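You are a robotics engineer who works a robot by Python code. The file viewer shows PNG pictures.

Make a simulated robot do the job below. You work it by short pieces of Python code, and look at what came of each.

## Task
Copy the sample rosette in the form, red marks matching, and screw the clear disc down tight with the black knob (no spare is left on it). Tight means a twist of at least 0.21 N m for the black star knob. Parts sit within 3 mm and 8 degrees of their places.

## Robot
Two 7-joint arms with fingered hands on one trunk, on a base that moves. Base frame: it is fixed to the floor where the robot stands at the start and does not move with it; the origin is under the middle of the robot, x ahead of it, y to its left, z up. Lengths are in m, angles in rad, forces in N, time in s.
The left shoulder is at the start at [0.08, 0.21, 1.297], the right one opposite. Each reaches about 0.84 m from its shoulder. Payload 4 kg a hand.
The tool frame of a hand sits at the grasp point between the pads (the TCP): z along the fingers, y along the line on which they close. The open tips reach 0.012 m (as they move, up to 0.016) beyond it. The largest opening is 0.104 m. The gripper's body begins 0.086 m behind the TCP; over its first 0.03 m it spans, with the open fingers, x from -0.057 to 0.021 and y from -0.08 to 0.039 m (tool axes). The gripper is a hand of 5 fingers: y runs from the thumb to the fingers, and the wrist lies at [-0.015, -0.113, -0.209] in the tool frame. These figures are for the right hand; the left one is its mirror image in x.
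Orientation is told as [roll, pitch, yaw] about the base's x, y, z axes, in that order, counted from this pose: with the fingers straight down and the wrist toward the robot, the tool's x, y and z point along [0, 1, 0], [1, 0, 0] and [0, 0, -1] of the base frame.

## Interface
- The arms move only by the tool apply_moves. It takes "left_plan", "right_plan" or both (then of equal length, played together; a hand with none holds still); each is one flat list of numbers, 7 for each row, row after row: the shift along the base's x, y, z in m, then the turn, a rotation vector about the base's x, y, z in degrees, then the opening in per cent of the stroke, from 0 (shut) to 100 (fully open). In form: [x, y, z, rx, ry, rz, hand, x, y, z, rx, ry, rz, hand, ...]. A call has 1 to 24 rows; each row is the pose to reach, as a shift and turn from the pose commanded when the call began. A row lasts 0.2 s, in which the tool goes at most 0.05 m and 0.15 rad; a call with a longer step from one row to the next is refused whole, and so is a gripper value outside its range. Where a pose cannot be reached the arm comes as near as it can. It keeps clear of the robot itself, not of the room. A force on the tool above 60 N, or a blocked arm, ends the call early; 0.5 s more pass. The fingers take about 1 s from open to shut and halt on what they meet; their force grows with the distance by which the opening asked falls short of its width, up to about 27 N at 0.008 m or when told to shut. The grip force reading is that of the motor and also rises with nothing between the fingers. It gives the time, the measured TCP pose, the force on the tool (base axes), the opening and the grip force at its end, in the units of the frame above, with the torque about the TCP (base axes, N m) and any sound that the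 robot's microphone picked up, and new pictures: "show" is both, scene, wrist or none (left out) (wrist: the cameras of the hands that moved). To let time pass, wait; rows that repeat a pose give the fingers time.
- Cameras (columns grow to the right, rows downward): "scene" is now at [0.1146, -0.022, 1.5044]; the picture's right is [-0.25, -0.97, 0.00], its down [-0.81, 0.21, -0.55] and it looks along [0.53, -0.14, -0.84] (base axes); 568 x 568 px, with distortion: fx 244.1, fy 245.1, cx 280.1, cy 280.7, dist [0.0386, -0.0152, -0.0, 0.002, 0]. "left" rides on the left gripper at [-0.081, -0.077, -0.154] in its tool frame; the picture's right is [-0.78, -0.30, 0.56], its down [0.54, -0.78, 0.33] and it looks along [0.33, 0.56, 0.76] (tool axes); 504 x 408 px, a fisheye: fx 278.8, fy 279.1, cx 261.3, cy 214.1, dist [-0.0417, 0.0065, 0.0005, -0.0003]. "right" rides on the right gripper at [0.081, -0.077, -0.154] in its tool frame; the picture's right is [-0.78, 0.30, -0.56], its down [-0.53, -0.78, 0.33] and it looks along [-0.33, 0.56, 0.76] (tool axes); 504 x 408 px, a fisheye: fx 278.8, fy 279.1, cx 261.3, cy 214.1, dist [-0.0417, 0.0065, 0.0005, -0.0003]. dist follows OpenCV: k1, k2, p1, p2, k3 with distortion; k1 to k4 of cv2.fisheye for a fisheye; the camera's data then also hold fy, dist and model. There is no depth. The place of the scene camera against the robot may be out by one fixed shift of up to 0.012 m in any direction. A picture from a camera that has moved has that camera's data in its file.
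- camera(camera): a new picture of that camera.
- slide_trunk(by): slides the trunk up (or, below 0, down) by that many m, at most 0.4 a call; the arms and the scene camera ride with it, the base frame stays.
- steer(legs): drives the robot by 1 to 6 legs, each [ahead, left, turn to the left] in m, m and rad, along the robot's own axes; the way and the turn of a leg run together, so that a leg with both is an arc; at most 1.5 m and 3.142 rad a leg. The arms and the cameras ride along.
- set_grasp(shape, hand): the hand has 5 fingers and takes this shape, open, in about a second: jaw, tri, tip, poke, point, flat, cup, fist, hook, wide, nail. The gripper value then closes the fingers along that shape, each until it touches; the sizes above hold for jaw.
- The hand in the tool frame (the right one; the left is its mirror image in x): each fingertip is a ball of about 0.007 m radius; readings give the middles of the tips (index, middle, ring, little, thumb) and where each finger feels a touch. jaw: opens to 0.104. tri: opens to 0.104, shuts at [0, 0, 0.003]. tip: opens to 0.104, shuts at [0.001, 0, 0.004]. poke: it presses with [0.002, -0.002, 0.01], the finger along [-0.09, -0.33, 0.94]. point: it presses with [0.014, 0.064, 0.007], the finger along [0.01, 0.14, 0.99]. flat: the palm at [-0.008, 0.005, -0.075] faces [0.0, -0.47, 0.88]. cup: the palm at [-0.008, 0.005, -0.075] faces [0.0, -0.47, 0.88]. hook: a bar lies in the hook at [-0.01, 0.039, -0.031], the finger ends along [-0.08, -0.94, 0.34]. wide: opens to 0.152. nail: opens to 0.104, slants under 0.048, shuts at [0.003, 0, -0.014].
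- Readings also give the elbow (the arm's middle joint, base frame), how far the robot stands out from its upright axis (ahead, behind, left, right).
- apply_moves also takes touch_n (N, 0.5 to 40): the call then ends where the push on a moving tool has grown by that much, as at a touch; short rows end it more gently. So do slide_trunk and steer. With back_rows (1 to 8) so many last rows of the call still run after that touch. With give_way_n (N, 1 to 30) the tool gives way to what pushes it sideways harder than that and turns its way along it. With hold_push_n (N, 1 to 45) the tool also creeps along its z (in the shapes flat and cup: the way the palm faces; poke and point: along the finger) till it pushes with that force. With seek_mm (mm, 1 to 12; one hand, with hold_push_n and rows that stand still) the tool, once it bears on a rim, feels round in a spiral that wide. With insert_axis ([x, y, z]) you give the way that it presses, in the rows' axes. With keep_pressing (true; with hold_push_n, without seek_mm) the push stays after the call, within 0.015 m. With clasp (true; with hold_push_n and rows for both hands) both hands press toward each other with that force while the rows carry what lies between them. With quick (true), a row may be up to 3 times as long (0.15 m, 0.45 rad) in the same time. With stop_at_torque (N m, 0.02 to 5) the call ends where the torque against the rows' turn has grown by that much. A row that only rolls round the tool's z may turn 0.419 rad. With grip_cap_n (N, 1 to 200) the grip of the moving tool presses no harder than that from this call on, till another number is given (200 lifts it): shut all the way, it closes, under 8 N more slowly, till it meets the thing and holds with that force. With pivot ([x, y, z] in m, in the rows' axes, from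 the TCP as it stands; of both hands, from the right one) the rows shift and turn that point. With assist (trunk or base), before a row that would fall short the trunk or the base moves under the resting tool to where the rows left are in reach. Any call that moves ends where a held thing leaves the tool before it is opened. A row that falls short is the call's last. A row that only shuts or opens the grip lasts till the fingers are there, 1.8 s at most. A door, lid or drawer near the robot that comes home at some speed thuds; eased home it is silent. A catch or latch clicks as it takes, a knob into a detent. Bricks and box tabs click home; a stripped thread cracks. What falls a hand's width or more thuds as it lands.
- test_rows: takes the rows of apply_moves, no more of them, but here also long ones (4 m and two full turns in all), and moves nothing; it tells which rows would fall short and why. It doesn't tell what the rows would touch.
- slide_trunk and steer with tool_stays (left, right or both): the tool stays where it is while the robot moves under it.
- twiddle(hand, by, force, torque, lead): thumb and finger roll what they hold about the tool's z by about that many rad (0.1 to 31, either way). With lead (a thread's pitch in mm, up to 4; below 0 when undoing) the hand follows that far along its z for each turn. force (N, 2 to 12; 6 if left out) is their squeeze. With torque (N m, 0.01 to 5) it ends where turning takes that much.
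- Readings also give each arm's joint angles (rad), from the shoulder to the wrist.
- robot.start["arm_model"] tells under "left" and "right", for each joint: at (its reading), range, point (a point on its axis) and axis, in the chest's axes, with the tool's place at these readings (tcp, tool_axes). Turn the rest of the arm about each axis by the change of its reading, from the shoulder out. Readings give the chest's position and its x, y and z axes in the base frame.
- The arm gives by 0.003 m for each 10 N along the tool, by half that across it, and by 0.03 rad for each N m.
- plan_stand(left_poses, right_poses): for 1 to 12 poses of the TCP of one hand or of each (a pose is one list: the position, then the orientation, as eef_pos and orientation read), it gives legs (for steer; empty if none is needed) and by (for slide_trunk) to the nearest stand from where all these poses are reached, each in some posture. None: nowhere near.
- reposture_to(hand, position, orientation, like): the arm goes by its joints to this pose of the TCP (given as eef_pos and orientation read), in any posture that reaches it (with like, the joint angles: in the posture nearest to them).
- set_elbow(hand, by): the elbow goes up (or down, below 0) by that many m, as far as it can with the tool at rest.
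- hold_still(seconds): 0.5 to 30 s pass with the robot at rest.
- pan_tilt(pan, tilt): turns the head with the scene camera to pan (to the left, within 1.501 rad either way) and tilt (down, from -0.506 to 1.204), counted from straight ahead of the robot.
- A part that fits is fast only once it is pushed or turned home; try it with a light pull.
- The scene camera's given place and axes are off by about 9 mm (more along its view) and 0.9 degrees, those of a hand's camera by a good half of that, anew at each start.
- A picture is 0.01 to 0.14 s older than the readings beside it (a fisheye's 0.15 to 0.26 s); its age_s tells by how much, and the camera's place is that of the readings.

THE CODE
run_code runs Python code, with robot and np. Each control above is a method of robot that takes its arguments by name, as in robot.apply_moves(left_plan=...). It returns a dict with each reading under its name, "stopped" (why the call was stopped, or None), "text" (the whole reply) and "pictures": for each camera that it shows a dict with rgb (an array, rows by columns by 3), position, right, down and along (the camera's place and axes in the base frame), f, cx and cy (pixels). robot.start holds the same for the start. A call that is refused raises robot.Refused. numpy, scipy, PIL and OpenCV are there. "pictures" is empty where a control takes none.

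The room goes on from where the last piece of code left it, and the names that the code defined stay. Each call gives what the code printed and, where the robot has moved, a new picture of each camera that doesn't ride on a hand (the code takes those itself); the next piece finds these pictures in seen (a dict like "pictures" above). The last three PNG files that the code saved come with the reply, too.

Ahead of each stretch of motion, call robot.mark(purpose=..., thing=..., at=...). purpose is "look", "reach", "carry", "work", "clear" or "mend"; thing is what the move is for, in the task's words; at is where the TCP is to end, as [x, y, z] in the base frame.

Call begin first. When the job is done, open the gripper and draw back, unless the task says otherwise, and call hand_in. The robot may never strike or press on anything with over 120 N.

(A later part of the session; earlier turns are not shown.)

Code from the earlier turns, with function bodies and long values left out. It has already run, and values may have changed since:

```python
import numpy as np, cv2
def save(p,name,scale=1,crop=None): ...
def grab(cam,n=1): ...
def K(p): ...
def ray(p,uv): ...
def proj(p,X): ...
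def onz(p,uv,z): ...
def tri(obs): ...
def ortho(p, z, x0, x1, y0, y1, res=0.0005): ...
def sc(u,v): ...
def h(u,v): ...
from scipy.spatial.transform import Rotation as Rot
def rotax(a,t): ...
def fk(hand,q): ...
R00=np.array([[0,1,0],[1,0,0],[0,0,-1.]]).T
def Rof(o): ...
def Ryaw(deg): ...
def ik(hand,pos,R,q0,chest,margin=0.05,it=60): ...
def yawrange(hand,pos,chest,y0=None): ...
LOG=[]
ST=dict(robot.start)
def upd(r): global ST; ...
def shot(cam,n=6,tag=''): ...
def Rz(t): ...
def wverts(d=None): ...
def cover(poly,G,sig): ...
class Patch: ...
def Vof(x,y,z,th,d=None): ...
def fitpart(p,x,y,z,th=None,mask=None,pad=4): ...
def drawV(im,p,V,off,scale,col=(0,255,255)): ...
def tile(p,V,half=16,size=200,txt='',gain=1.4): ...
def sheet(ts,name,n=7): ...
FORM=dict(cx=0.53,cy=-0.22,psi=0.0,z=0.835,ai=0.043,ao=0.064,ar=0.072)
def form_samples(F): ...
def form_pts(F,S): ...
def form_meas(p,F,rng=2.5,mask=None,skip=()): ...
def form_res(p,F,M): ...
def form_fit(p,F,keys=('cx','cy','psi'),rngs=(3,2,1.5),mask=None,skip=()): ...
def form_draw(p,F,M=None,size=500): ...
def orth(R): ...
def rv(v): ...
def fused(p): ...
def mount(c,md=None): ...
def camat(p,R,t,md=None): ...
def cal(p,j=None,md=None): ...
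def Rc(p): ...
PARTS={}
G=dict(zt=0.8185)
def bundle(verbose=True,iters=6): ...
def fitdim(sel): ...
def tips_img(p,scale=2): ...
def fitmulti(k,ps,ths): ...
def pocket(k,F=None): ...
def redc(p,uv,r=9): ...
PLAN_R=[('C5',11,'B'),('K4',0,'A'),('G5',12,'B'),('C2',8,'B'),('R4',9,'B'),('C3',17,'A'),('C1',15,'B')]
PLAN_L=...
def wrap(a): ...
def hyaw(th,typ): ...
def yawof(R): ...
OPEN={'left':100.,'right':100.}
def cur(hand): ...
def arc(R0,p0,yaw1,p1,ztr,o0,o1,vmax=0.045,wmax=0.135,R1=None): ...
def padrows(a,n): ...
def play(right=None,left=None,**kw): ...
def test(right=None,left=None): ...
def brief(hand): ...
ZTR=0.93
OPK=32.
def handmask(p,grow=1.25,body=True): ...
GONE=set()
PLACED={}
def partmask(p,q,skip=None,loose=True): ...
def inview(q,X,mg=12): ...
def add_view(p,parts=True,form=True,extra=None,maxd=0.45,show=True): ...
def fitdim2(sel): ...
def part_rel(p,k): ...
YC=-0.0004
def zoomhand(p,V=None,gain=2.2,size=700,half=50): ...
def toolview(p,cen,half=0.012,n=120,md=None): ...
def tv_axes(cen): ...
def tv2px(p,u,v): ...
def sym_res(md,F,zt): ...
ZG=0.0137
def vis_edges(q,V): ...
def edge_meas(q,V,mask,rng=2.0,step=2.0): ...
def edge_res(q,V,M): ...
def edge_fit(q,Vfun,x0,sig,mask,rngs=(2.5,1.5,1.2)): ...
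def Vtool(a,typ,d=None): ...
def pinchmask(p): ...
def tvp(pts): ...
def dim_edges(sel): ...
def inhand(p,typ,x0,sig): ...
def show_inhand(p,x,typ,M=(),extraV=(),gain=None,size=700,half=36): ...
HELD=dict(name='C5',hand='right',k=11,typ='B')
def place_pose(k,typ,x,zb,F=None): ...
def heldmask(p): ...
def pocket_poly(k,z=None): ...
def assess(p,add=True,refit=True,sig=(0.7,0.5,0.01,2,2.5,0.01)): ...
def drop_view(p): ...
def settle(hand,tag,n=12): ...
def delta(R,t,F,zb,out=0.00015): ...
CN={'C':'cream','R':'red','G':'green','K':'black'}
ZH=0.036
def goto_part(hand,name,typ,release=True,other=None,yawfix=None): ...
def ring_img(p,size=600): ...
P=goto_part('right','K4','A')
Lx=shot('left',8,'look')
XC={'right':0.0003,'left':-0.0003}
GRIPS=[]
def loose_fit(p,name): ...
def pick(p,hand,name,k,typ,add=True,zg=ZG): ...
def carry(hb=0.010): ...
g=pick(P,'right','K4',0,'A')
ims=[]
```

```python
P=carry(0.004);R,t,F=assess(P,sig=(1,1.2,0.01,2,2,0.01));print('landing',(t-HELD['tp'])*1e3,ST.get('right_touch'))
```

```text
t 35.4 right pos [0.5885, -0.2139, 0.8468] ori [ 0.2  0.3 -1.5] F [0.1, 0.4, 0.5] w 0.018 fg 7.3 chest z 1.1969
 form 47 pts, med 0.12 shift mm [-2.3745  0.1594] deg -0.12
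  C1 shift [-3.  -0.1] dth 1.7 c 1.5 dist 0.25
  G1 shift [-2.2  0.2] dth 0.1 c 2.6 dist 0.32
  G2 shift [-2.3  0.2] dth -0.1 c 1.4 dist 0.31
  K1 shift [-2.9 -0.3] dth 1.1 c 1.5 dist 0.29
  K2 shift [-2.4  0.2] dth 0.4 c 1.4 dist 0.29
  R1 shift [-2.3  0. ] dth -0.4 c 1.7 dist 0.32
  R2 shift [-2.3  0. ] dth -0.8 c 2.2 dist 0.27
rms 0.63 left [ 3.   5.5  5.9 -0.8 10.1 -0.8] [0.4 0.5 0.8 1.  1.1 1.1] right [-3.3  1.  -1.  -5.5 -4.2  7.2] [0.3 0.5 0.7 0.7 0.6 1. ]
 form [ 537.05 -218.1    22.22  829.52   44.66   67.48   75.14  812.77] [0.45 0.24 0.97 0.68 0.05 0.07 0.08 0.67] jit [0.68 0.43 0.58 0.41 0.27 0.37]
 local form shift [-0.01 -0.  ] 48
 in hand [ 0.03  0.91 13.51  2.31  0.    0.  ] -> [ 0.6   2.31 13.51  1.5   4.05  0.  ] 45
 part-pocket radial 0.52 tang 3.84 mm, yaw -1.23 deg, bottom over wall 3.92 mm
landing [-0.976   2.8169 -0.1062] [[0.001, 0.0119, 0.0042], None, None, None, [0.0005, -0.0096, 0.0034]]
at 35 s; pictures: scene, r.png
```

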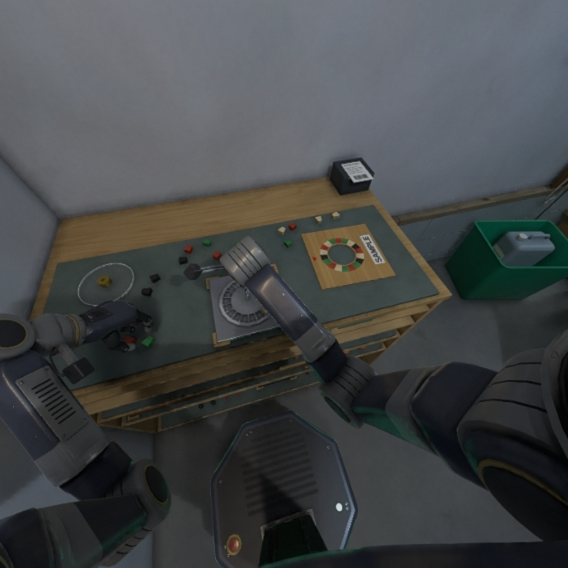

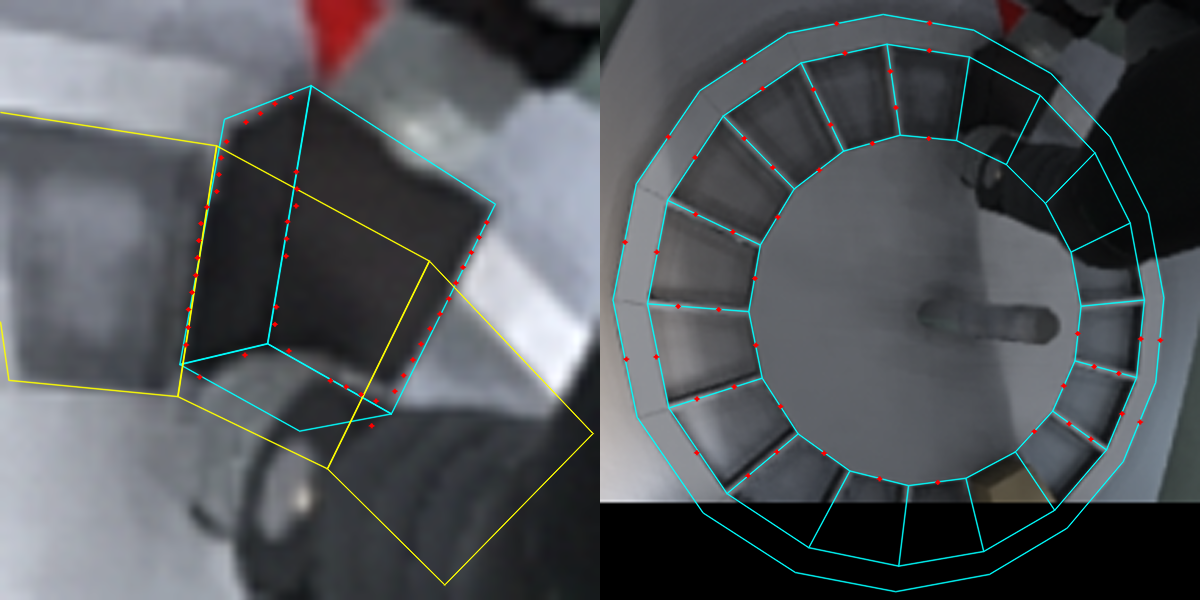

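```python
MOV=[]
def nudge(R,t,F,hb=0.0015,gain=1.0):
    hd=HELD['hand'];d,Rd=delta(R,t,F,FORM['z']+hb);d[:2]*=gain;print(' cmd',(d*1e3).round(2),Rd.round(2))
    q0=np.array(ST[hd+'_joint angles']);play(**{hd:[[*d,*Rd,0]]},touch_n=2);tp=t+d;R_=rv(np.radians(Rd))@R
    p=settle(hd,'low pocket %d'%HELD['k']);brief(hd);R2,t2,F2=assess(p,sig=(1,1,0.01,2,2,0.01))
    er=np.degrees(Rot.from_matrix(R2@R_.T).as_rotvec());print(' move error',((t2-tp)*1e3).round(2),er.round(2),'dq',(np.array(ST[hd+'_joint angles'])-q0).round(3));MOV.append((hd,d,Rd,t2-tp,er));return R2,t2,F2
R,t,F=nudge(R,t,F)
```

```text
cmd [-0.32 -3.86 -2.43] [-0.12 -0.26  1.22]
t 36.6 right pos [0.5901, -0.2197, 0.8448] ori [-0.1 -0.1 -0.1] F [-0.1, 0.6, 0.8] w 0.018 fg 6.9 chest z 1.1969
 form 45 pts, med 0.12 shift mm [-0.379 -0.795] deg -0.08
  C1 shift [-0.4 -1.1] dth 1.4 c 1.7 dist 0.24
  G1 shift [ 0.5 -0.7] dth 0.1 c 3.0 dist 0.32
  G2 shift [ 0.3 -1. ] dth -1.2 c 1.4 dist 0.30
  K1 shift [-0.3 -0.8] dth 1.1 c 1.6 dist 0.29
  K2 shift [-0.1 -0.3] dth 0.4 c 1.6 dist 0.29
  R1 shift [ 0.4 -0.7] dth -0.7 c 1.6 dist 0.32
  R2 shift [ 0.  -0.9] dth -0.2 c 2.2 dist 0.27
rms 0.63 left [ 2.9  5.4  6.1 -0.7 10.1 -0.7] [0.4 0.5 0.8 1.  1.1 1.1] right [-3.2  0.9 -0.9 -5.5 -4.1  7.3] [0.3 0.4 0.7 0.6 0.5 0.9]
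 form [ 536.9  -218.13   21.92  829.5    44.63   67.46   75.11  812.79] [0.44 0.24 0.94 0.68 0.05 0.06 0.07 0.67] jit [0.64 0.45 0.57 0.4  0.26 0.4 ]
 local form shift [-0.  0.] 48
 in hand [ 0.6   2.31 13.51  1.5   4.05  0.  ] -> [ 1.06  2.24 13.51  0.11 -0.79  0.  ] 43
 part-pocket radial 0.53 tang -1.90 mm, yaw -1.24 deg, bottom over wall 1.54 mm
 move error [ 0.3  -1.54  0.04] [-0.12 -0.06  0.14] dq [ 0.014 -0.016  0.001  0.01   0.014  0.02  -0.036]
at 37 s; pictures: scene, r.png
```

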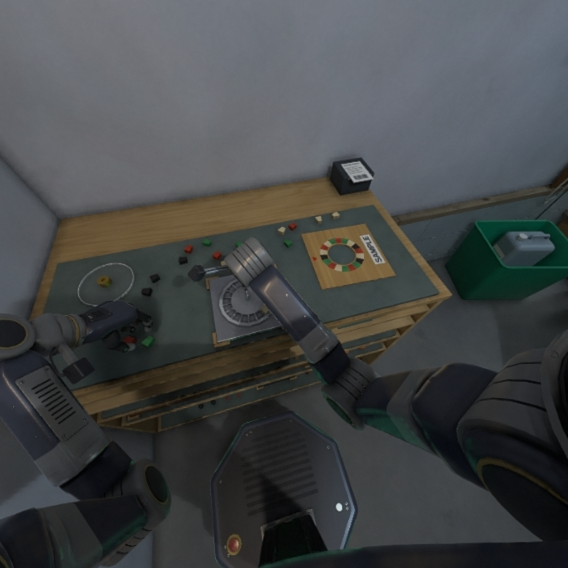

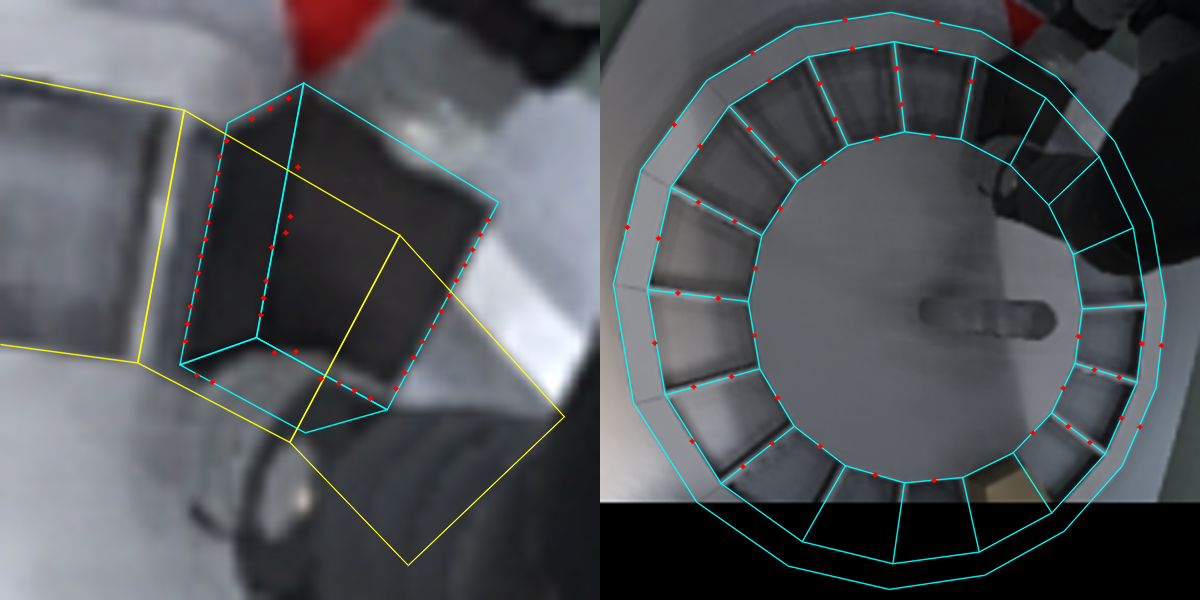

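```python
def insert(R,t,F,gain=1.0,depth=0.0055,first=0.0012,dxy=None):
    hd=HELD['hand'];d,Rd=delta(R,t,F,FORM['z']+first);d[:2]*=gain
    if dxy is not None: d[:2]=dxy
    print(' cmd',(d*1e3).round(2),Rd.round(2))
    robot.mark(purpose='carry',thing=CN[HELD['name'][0]]+' part into its pocket',at=(t+d-[0,0,first+0.003]).round(4).tolist())
    n=3;rows=[[*d,*Rd,0]]+[[d[0],d[1],d[2]-(first+depth)*i/n,*Rd,0] for i in range(1,n+1)]
    play(**{hd:rows},touch_n=2);tp=t+d;R_=rv(np.radians(Rd))@R
    p=settle(hd,'in pocket %d'%HELD['k']) if not ST['stopped'] else shot(hd,12,'in pocket %d'%HELD['k']);brief(hd);print(' touch',ST.get(hd+'_touch'))
    R2,t2,F2=assess(p,refit=False,sig=(1,1,0.01,2,0.7,0.01));er=np.degrees(Rot.from_matrix(R2@R_.T).as_rotvec());print(' move error',((t2-tp)*1e3).round(2),er.round(2),'tips over wall %.2f'%((t2[2]-0.011-FORM['z'])*1e3));MOV.append((hd,d,Rd,t2-tp,er));return R2,t2,F2
HELD['x'][3]=0.9;HELD['x'][4]=0.5
R,t,F=assess(LOG[-1],add=False,sig=(1,1,0.01,1,0.7,0.01))
R,t,F=insert(R,t,F,0.72)
```

```text
local form shift [-0. -0.] 47
 in hand [ 1.06  2.24 13.51  0.9   0.5   0.  ] -> [ 1.04  2.26 13.51  0.14 -0.46  0.  ] 43
 part-pocket radial 0.55 tang -1.86 mm, yaw -1.20 deg, bottom over wall 1.54 mm
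 cmd [-0.29  1.28 -0.34] [0.12 0.06 1.2 ]
STOPPED: stopped in row 4 (right hand): the force on the tool changed by as much as was asked; the commanded pose now lies on the row's line, as far along as the tool got
t 38.0 right pos [0.5913, -0.2181, 0.8406] ori [-0.2  0.   0.9] F [0.1, -0.3, -0.3] w 0.0176 fg 7.4 chest z 1.1969
 touch [[0.0015, 0.0121, 0.0042], None, None, None, [0.0012, -0.0102, 0.0035]]
 form 47 pts, med 0.17 shift mm [-0.2226 -0.0867] deg -0.16
  C1 shift [-0.6 -0.5] dth 1.6 c 1.8 dist 0.24
  G1 shift [ 0.1 -0.5] dth -0.6 c 3.0 dist 0.32
  G2 shift [ 0.  -0.5] dth -1.2 c 1.4 dist 0.30
  K1 shift [-0.5 -0.8] dth 1.5 c 1.5 dist 0.29
  K2 shift [-0.2 -0.7] dth 0.6 c 1.6 dist 0.29
  R1 shift [-0.  -0.5] dth -0.6 c 1.7 dist 0.31
  R2 shift [-0.2 -0.4] dth 0.2 c 2.3 dist 0.27
rms 0.63 left [ 2.8  5.4  6.1 -0.6 10.3 -0.5] [0.4 0.5 0.8 1.  1.1 1. ] right [-3.2  0.9 -0.9 -5.2 -3.9  7.2] [0.3 0.4 0.7 0.6 0.5 0.9]
 form [ 536.84 -218.11   21.65  829.47   44.61   67.46   75.09  812.79] [0.43 0.24 0.91 0.68 0.04 0.06 0.07 0.67] jit [0.62 0.45 0.56 0.4  0.3  0.49]
 local form shift [-0.01  0.  ] 48
 in hand [ 1.04  2.26 13.51  0.14 -0.46  0.  ] -> [ 1.    2.21 13.51  1.06 -1.64  0.  ] 45
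 part-pocket radial 0.71 tang -0.39 mm, yaw -0.22 deg, bottom over wall -1.96 mm
 move error [ 0.38  0.17 -3.19] [-0.19 -0.04 -0.23] tips over wall 0.56
at 38 s; pictures: scene, r.png
```

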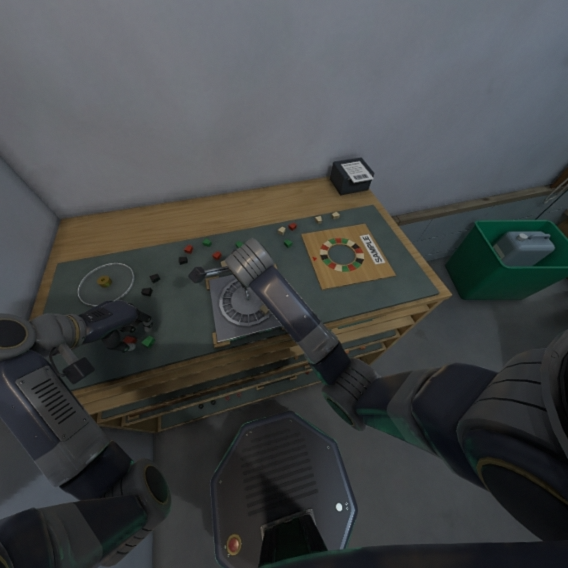

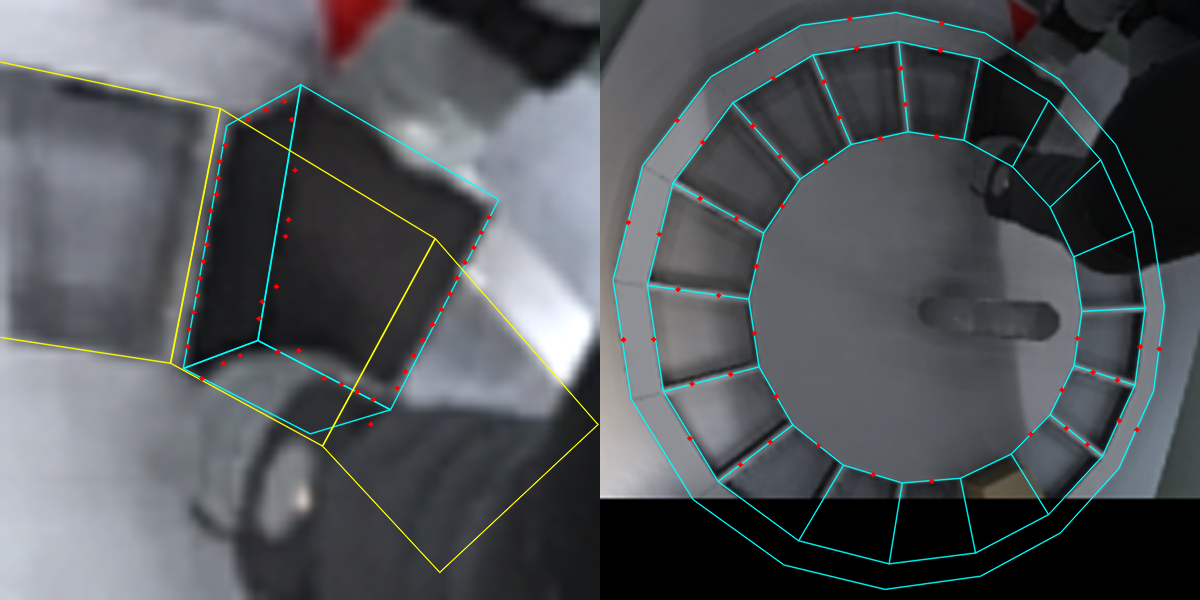

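```python
P=goto_part('right','G5','B');Lx=shot('left',6,'look')
save(ring_img(Lx,700),'r.png')
g=pick(P,'right','G5',12,'B')
```

```text
t 42.1 right pos [0.7136, -0.3784, 0.8488] ori [ 0.1  0.  30.3] F [-0.2, -0.5, 0.1] w 0.0324 fg 0.0 chest z 1.1971
 form 6 pts, med 0.03 shift mm [0.1721 0.821 ] deg -0.27
  C1 shift [-0.   1.2] dth 1.6 c 2.6 dist 0.27
  G2 shift [0.7 0.3] dth -1.7 c 2.4 dist 0.26
  G5 shift [ 0.4 -0.4] dth 0.1 c 1.3 dist 0.21
  R2 shift [0.5 0.8] dth -1.0 c 2.3 dist 0.29
 loose G5 [ 0.7135 -0.3774] th -150.0 edge corr [-0.02 -0.09 -0.22] vs map 0.6 mm
t 44.8 right pos [0.7132, -0.3776, 0.8265] ori [ 0.1  0.  30.3] F [-0.5, -0.2, -0.7] w 0.0188 fg 6.8 chest z 1.1971
 touch [[0.0, 0.0106, 0.0036], None, None, None, [-0.0004, -0.0109, 0.003]]
 in hand [ 0.53  0.87 13.66  1.47 -0.    0.  ] [0.08 0.11 0.01 0.55 0.01 0.01] 47 landing err [-0.2  0.3 -0.1]
at 45 s; pictures: scene, r.png, l.png
```

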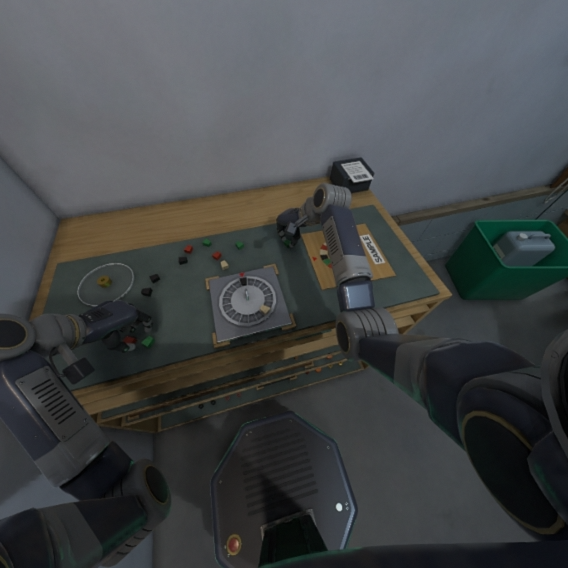

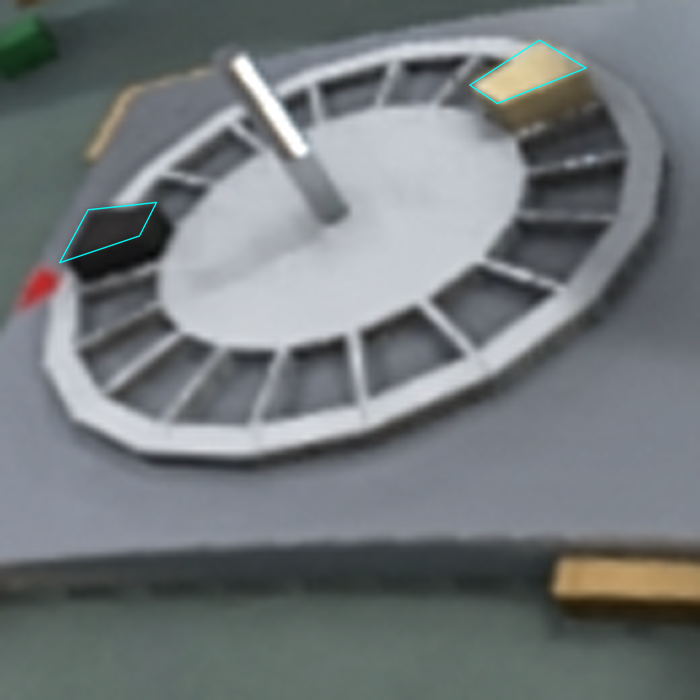

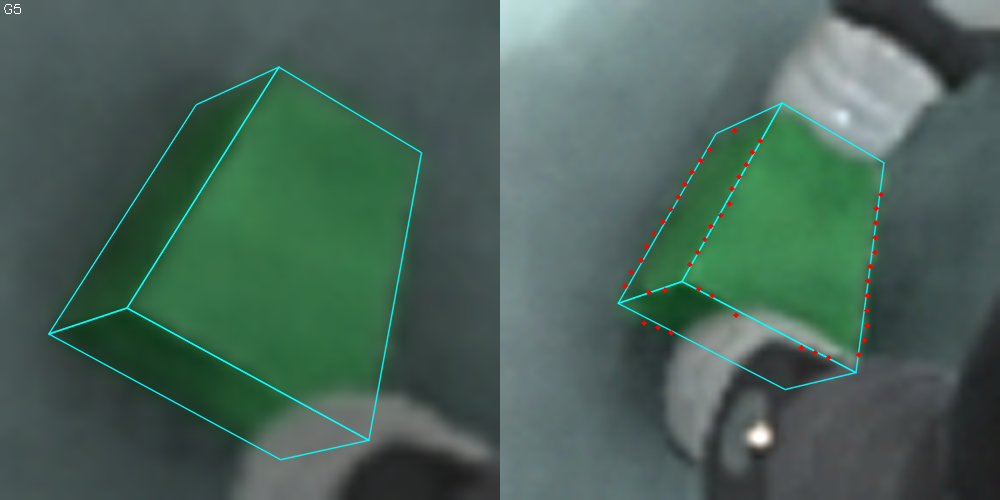

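```python
SIG=(1,1.2,0.01,2,1.0,0.01)
P=carry(0.010);R,t,F=assess(P,sig=SIG);print('landing',(t-HELD['tp'])*1e3,ST.get('right_touch'))
```

```text
t 47.7 right pos [0.5073, -0.268, 0.8534] ori [ 0.   0.2 59.3] F [-0.8, -0.5, -0.5] w 0.0172 fg 6.9 chest z 1.196
 form 44 pts, med 0.14 shift mm [-1.5413 -0.8668] deg 0.13
rms 0.63 left [ 2.9  5.3  6.  -0.6 10.  -0.6] [0.4 0.5 0.8 1.  1.1 1. ] right [-3.4  0.9 -0.9 -5.5 -4.   7.1] [0.3 0.4 0.7 0.6 0.5 0.9]
 form [ 536.83 -218.27   21.85  829.42   44.62   67.47   75.11  812.79] [0.37 0.22 0.88 0.68 0.04 0.06 0.07 0.67] jit [0.64 0.43 0.57 0.37 0.29 0.48]
 local form shift [-0.01 -0.  ] 44
 in hand [ 0.53  0.87 13.66  1.47 -0.    0.  ] -> [ 0.24  0.36 13.67  0.12  0.37  0.  ] 46
 part-pocket radial 1.00 tang -1.15 mm, yaw -1.88 deg, bottom over wall 10.94 mm
landing [-1.4388  0.066   0.8935] [[-0.0004, 0.0108, 0.0041], None, None, None, [-0.0003, -0.0107, 0.0031]]
at 48 s; pictures: scene, r.png
```

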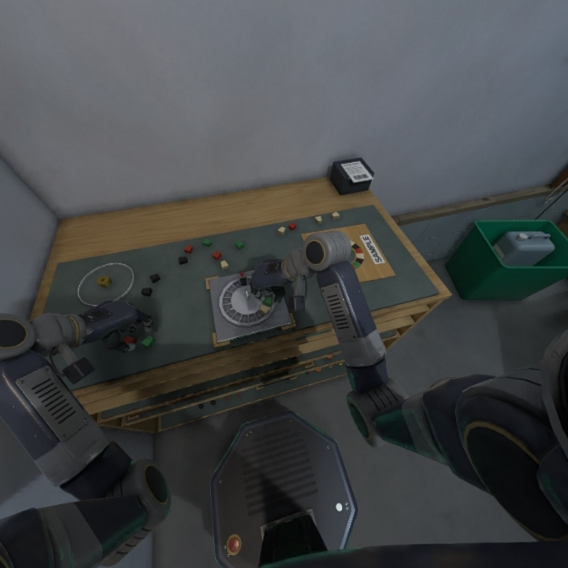

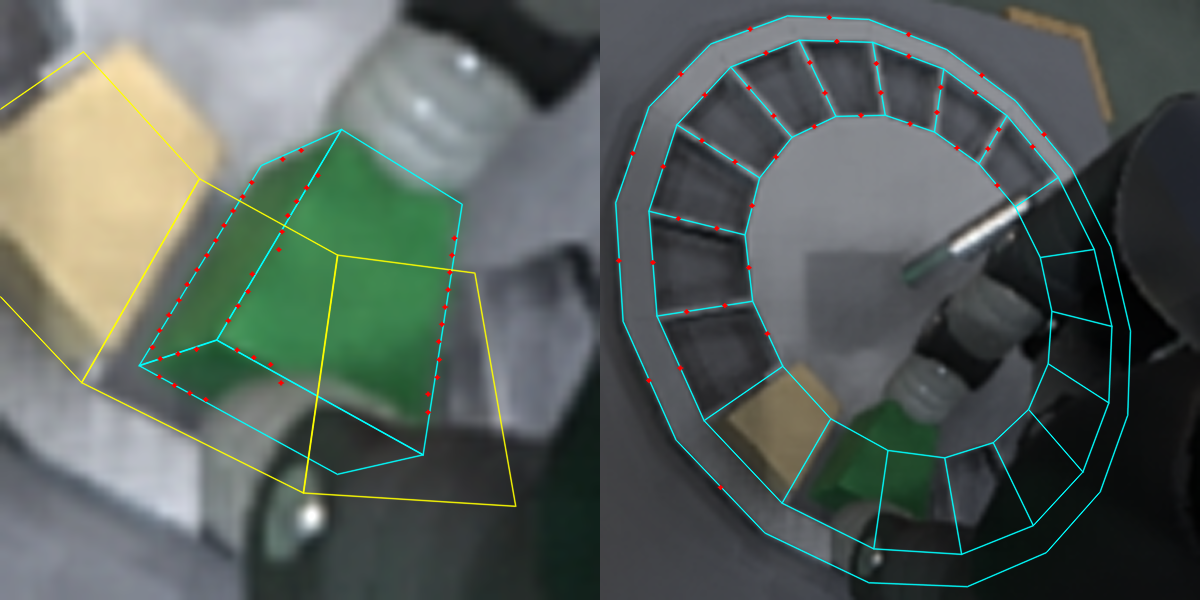

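```python
def inhand(p,typ,x0,sig):
    q=camat(p,np.eye(3),np.zeros(3));m=pinchmask(p)
    if PLACED:
        qq=cal(p);zb=(Vtool(x0,typ)@qq['Tc'][0].T+qq['Tc'][1])[:4,2].mean();k=HELD['k']+(-1 if (typ=='B')==(p['cam']=='right') else 1);k%=18
        if k in PLACED and zb<FORM['z']+0.008 and zb>FORM['z']-0.007:
            mm=np.zeros(m.shape,np.uint8);cv2.fillPoly(mm,[np.round(cv2.convexHull(proj(qq,Vof(*pocket(k)[0],FORM['z']-0.005,pocket(k)[1])).astype(np.float32))).astype(np.int32)],1);m=m|(mm>0)
    return edge_fit(q,lambda a:Vtool(a,typ),x0,sig,m)
def nudge(R,t,F,hb=0.0015,gain=1.0):
    hd=HELD['hand'];d,Rd=delta(R,t,F,FORM['z']+hb);d[:2]*=gain;print(' cmd',(d*1e3).round(2),Rd.round(2))
    robot.mark(purpose='carry',thing=CN[HELD['name'][0]]+' part into its pocket',at=(t+d-[0,0,hb+0.003]).round(4).tolist())
    q0=np.array(ST[hd+'_joint angles']);rows=[[*d,*Rd,0]] if d[2]>-0.005 else [[d[0],d[1],d[2]*0.3,*Rd,0],[*d,*Rd,0]]
    play(**{hd:rows},touch_n=2);tp=t+d;R_=rv(np.radians(Rd))@R
    p=settle(hd,'low pocket %d'%HELD['k']);brief(hd);R2,t2,F2=assess(p,sig=(0.2,0.2,0.01,0.5,0.3,0.01))
    er=np.degrees(Rot.from_matrix(R2@R_.T).as_rotvec());print(' move error',((t2-tp)*1e3).round(2),er.round(2),'dq',(np.array(ST[hd+'_joint angles'])-q0).round(3));MOV.append((hd,d,Rd,t2-tp,er));return R2,t2,F2
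R,t,F=nudge(R,t,F,gain=0.8)
```

```text
cmd [ 1.13  0.14 -9.44] [ 0.07 -0.08  1.88]
t 49.1 right pos [0.5087, -0.269, 0.844] ori [ 0.2 -0.1 61.4] F [-0.5, 0.1, 0.3] w 0.0172 fg 6.9 chest z 1.196
 form 41 pts, med 0.04 shift mm [-0.0451  0.3449] deg -0.02
rms 0.62 left [ 2.9  5.3  6.  -0.6 10.  -0.6] [0.4 0.5 0.8 1.  1.1 1. ] right [-3.4  0.8 -0.9 -5.4 -4.   7.1] [0.3 0.3 0.7 0.6 0.5 0.9]
 form [ 536.75 -218.26   21.82  829.42   44.63   67.47   75.11  812.8 ] [0.34 0.22 0.87 0.68 0.04 0.06 0.07 0.67] jit [0.62 0.42 0.56 0.37 0.28 0.46]
 local form shift [0. 0.] 41
 in hand [ 0.24  0.36 13.67  0.12  0.37  0.  ] -> [ 0.32  0.26 13.67 -0.03  0.38  0.  ] 35
 part-pocket radial 0.61 tang -0.14 mm, yaw 0.19 deg, bottom over wall 0.70 mm
 move error [ 0.02 -0.27 -0.8 ] [0.16 0.11 0.34] dq [ 0.007  0.     0.002 -0.034  0.025  0.013 -0.056]
at 49 s; pictures: scene, r.png
```

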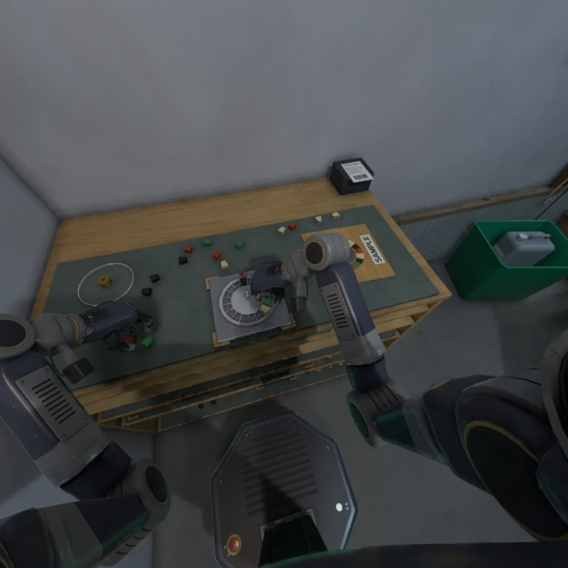

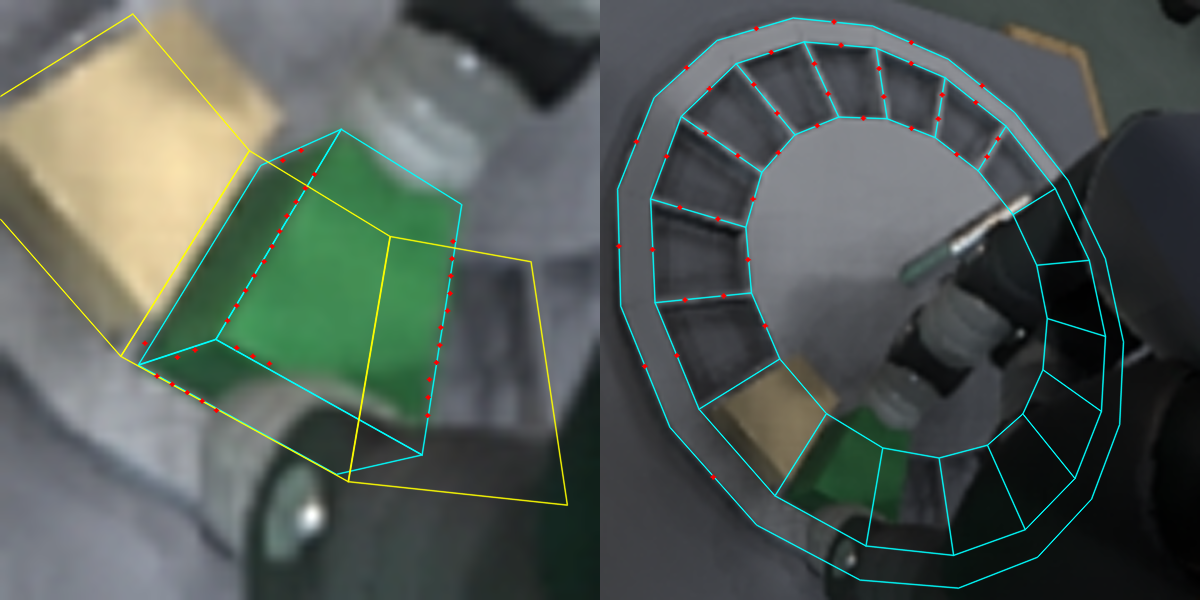

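```python
R,t,F=insert(R,t,F,0.85,first=0.0005)
```

```text
cmd [ 0.27  0.32 -0.2 ] [-0.16 -0.11 -0.19]
STOPPED: stopped in row 4 (right hand): the force on the tool changed by as much as was asked; the commanded pose now lies on the row's line, as far along as the tool got
t 50.5 right pos [0.5094, -0.2676, 0.8406] ori [ 0.2 -0.1 61.4] F [1.0, 0.0, 0.8] w 0.0173 fg 6.8 chest z 1.196
 touch [[0.0012, 0.0116, 0.0036], None, None, None, [0.0009, -0.0112, 0.0032]]
 form 41 pts, med 0.07 shift mm [0.023  0.4315] deg -0.01
rms 0.61 left [ 2.9  5.2  6.  -0.7 10.  -0.6] [0.4 0.4 0.8 1.  1.  1. ] right [-3.3  0.7 -0.9 -5.4 -4.1  7.1] [0.3 0.3 0.7 0.6 0.5 0.9]
 form [ 536.69 -218.24   21.8   829.43   44.63   67.47   75.12  812.8 ] [0.32 0.21 0.87 0.68 0.04 0.06 0.07 0.67] jit [0.6  0.42 0.55 0.36 0.27 0.45]
 local form shift [0. 0.] 41
 in hand [ 0.32  0.26 13.67 -0.03  0.38  0.  ] -> [ 0.34  0.37 13.67  0.18  0.81  0.  ] 31
 part-pocket radial -0.35 tang -0.02 mm, yaw 0.21 deg, bottom over wall -2.28 mm
 move error [ 0.22  0.48 -2.78] [0.17 0.06 0.21] tips over wall 0.38
at 50 s; pictures: scene, r.png
```

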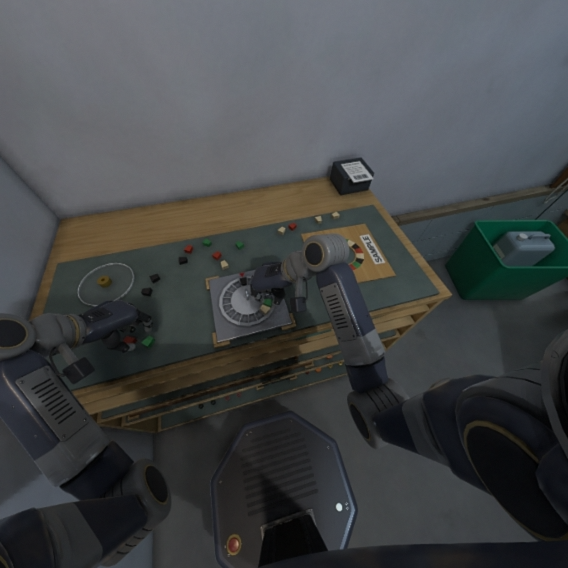

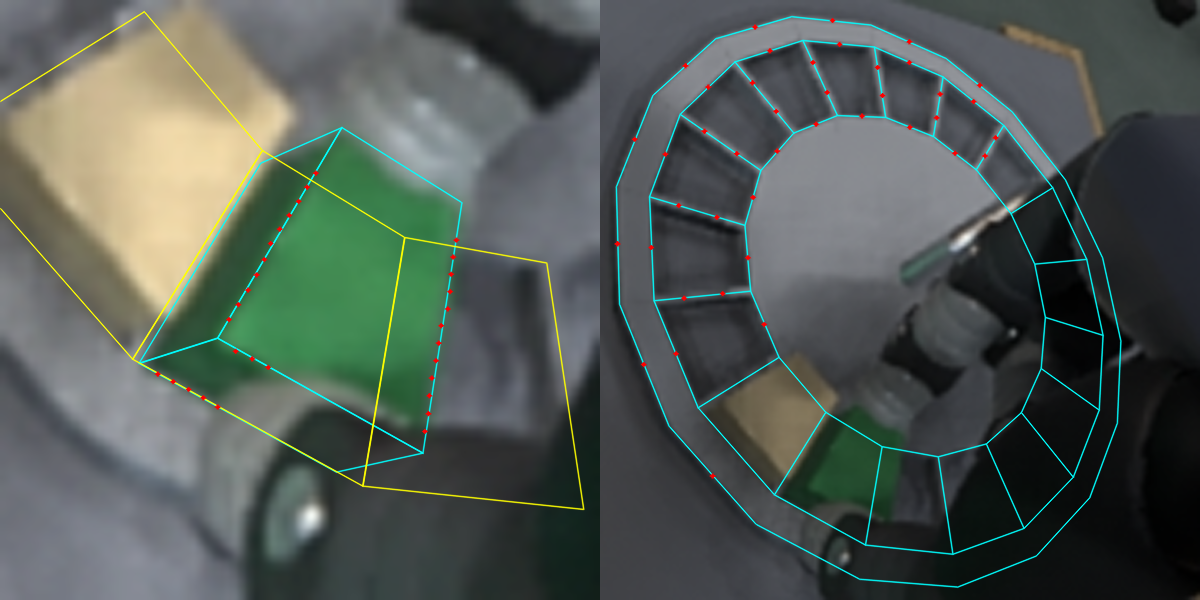

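```python
def clearance(name,typ,op,dx=0.0):
    R1=Rz(hyaw(PARTS[name]['th'],typ))@R00;c=PARTS[name]['xy']+R1[:2,0]*dx;out=[]
    for s in (1,-1):
        b=c+R1[:2,1]*s*(op*0.00104/2+0.007)
        for k,v in PARTS.items():
            if k==name or k in GONE: continue
            poly=(Vof(*v['xy'],0,v['th'])[:4,:2]*1e3).astype(np.float32);out.append((round(-cv2.pointPolygonTest(poly,tuple((b*1e3).tolist()),True)-8,1),k))
    return min(out)
g_=set(GONE)
for n,k,typ in PLAN_R[3:]+PLAN_L: print(n,clearance(n,typ,32),clearance(n,typ,28));GONE.add(n)
GONE.clear();GONE.update(g_)
OPK=28.5
P=goto_part('right','C2','B');Lx=shot('left',6,'look')
save(ring_img(Lx,700),'r.png');save(zoomhand(P),'s.png')
```

```text
C2 (0.7, 'R4') (2.0, 'R4')
R4 (55.7, 'C3') (57.7, 'C3')
C3 (44.9, 'C4') (44.3, 'C4')
C1 (3.9, 'R2') (5.5, 'R2')
G4 (22.4, 'R3') (22.6, 'R3')
R3 (61.6, 'G3') (63.2, 'G3')
G3 (46.8, 'K3') (48.4, 'K3')
K2 (17.5, 'K3') (18.3, 'K3')
R2 (38.0, 'G2') (40.0, 'G2')
R1 (5.1, 'K1') (7.1, 'K1')
G2 (65.1, 'G1') (66.4, 'G1')
G1 (71.8, 'K1') (71.6, 'K1')
K3 (99.3, 'K1') (100.1, 'K1')
C6 (98.8, 'R5') (99.2, 'R5')
R5 (318.0, 'K1') (319.1, 'K1')
t 56.5 right pos [0.7736, -0.3748, 0.8491] ori [ -0.3   0.2 -45.1] F [0.5, 0.5, 0.1] w 0.0292 fg 0.0 chest z 1.1976
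at 57 s; pictures: scene, r.png, s.png
```

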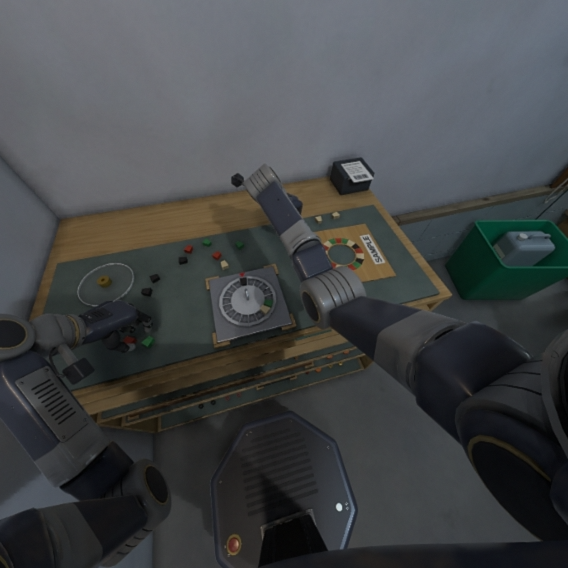

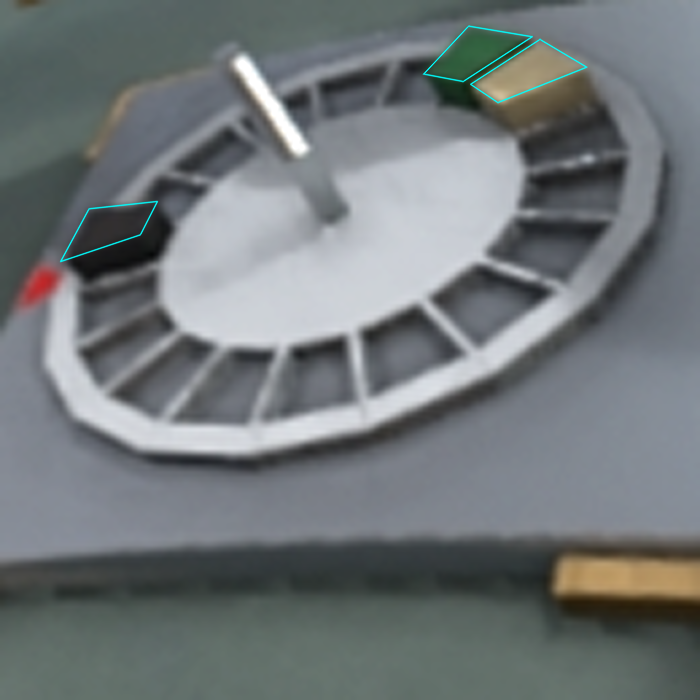

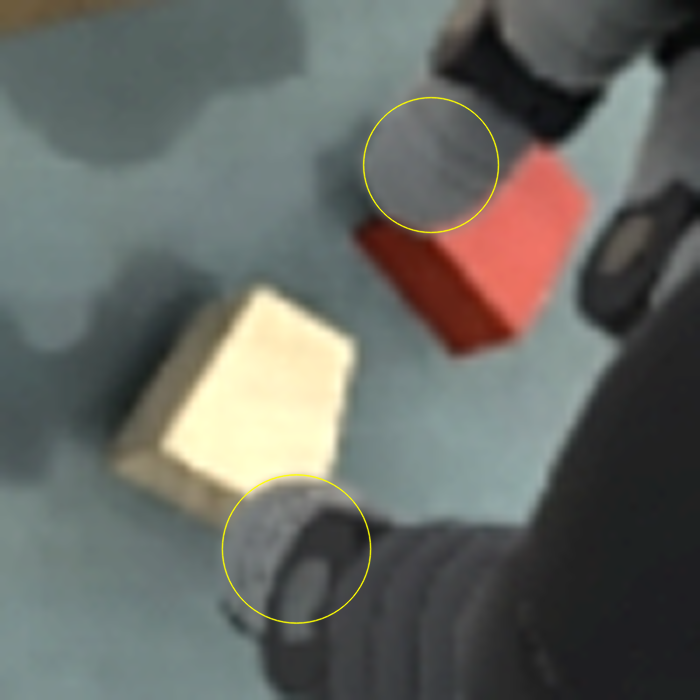

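```python
YC=0.0003;XC['right']=-0.0007
g=pick(P,'right','C2',8,'B');XC['right']=0.0003
assert 0.016<ST['right_grip_width']<0.023 and abs(HELD['x'][0])<3
HELD['x'][3]*=0.4
P=carry(0.004);R,t,F=assess(P,sig=SIG);print('landing',(t-HELD['tp'])*1e3,ST.get('right_touch'))
```

```text
no form ValueError
  C2 shift [-1.1 -1.7] dth -0.3 c 2.3 dist 0.21
  G2 shift [-1.3 -0.5] dth -0.2 c 1.8 dist 0.19
 loose C2 [ 0.7721 -0.3752] th 134.9 edge corr [0.11 0.04 0.27] vs map 1.9 mm
t 59.2 right pos [0.7724, -0.3727, 0.8247] ori [  0.2   0.1 -45.1] F [0.1, 0.1, 0.6] w 0.0182 fg 7.1 chest z 1.1976
 touch [[-0.0004, 0.0112, 0.0036], None, None, None, [-0.0001, -0.0116, 0.0034]]
 in hand [-0.79  1.06 13.08  1.77  0.    0.  ] [0.06 0.09 0.01 0.41 0.01 0.01] 49 landing err [ 0.3  1.2 -0.9]
t 62.5 right pos [0.4801, -0.1987, 0.8469] ori [  0.2  -0.1 -19.6] F [-0.2, 0.2, 0.0] w 0.0182 fg 7.1 chest z 1.1966
 form 38 pts, med 0.08 shift mm [ 0.3133 -0.3452] deg -0.03
  C1 shift [ 0.8 -0.7] dth 1.7 c 2.0 dist 0.31
  K1 shift [ 0.6 -0.4] dth 0.0 c 1.7 dist 0.34
  K2 shift [0.8 0.1] dth -0.1 c 1.4 dist 0.33
  R2 shift [ 0.9 -0.4] dth 0.0 c 1.7 dist 0.34
rms 0.61 left [ 2.8  5.1  6.2 -0.6 10.  -0.1] [0.4 0.4 0.8 1.  1.  1. ] right [-3.2  0.6 -0.7 -5.5 -4.1  7.6] [0.2 0.3 0.7 0.6 0.5 0.8]
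 form [ 536.47 -218.27   21.36  829.37   44.61   67.44   75.09  812.83] [0.27 0.19 0.81 0.68 0.04 0.05 0.06 0.67] jit [0.59 0.42 0.55 0.35 0.26 0.43]
 local form shift [0.   0.01] 38
 in hand [-0.79  1.06 13.08  0.71  0.    0.  ] -> [-0.51  0.96 13.08  0.85  1.04  0.  ] 47
 part-pocket radial 1.42 tang -0.39 mm, yaw -0.01 deg, bottom over wall 4.40 mm
landing [-1.5101  0.3485  0.3365] [[-0.0006, 0.011, 0.004], None, None, None, [-0.0005, -0.0103, 0.0033]]
at 63 s; pictures: scene, l.png, r.png
```

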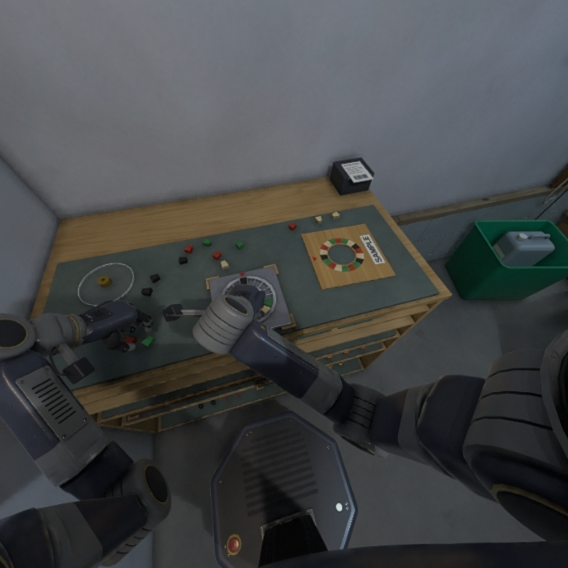

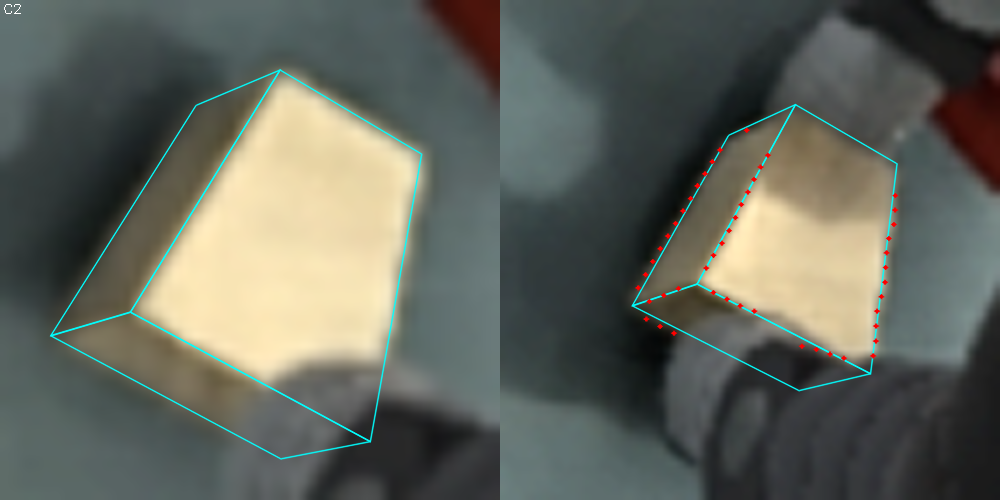

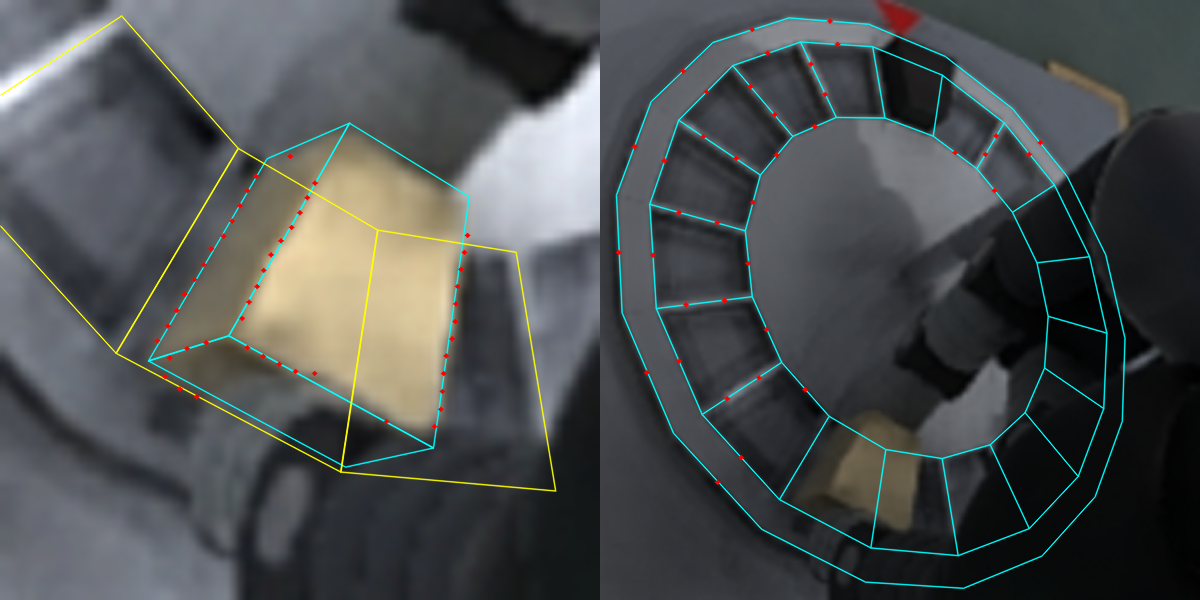

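```python
R,t,F=insert(R,t,F,0.75,first=0.0015,depth=0.005)
```

```text
cmd [ 0.84 -0.58 -2.9 ] [-0.03  0.2   0.01]
STOPPED: stopped in row 4 (right hand): the force on the tool changed by as much as was asked; the commanded pose now lies on the row's line, as far along as the tool got
t 64.0 right pos [0.4814, -0.2001, 0.8413] ori [  0.1  -0.1 -19.6] F [1.1, 0.6, 0.8] w 0.018 fg 7.5 chest z 1.1966
 touch [[0.0, 0.0113, 0.0049], None, None, None, [-0.0005, -0.0116, 0.003]]
 form 36 pts, med 0.08 shift mm [-0.3935 -0.1352] deg 0.06
  C1 shift [-0.5 -0.2] dth 1.8 c 2.3 dist 0.31
  K1 shift [-1.1 -0.4] dth 0.2 c 1.9 dist 0.34
  K2 shift [-0.9 -0.3] dth 0.3 c 1.4 dist 0.32
  R2 shift [-0.7 -0. ] dth 0.1 c 1.8 dist 0.34
rms 0.60 left [ 2.8  5.   6.2 -0.5 10.  -0.2] [0.4 0.4 0.8 1.  1.  1. ] right [-3.1  0.6 -0.7 -5.4 -4.1  7.5] [0.2 0.3 0.7 0.5 0.5 0.8]
 form [ 536.42 -218.26   21.42  829.38   44.62   67.43   75.08  812.82] [0.26 0.19 0.8  0.68 0.04 0.05 0.06 0.67] jit [0.57 0.41 0.55 0.35 0.26 0.43]
 local form shift [ 0. -0.] 36
 in hand [-0.51  0.96 13.08  0.85  1.04  0.  ] -> [-0.65  1.33 13.08  1.67  1.23  0.  ] 48
 part-pocket radial 0.34 tang 0.34 mm, yaw -0.00 deg, bottom over wall -1.05 mm
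 move error [-0.09 -0.46 -2.54] [-0.01 -0.16 -0.  ] tips over wall 1.03
at 64 s; pictures: scene, r.png
```

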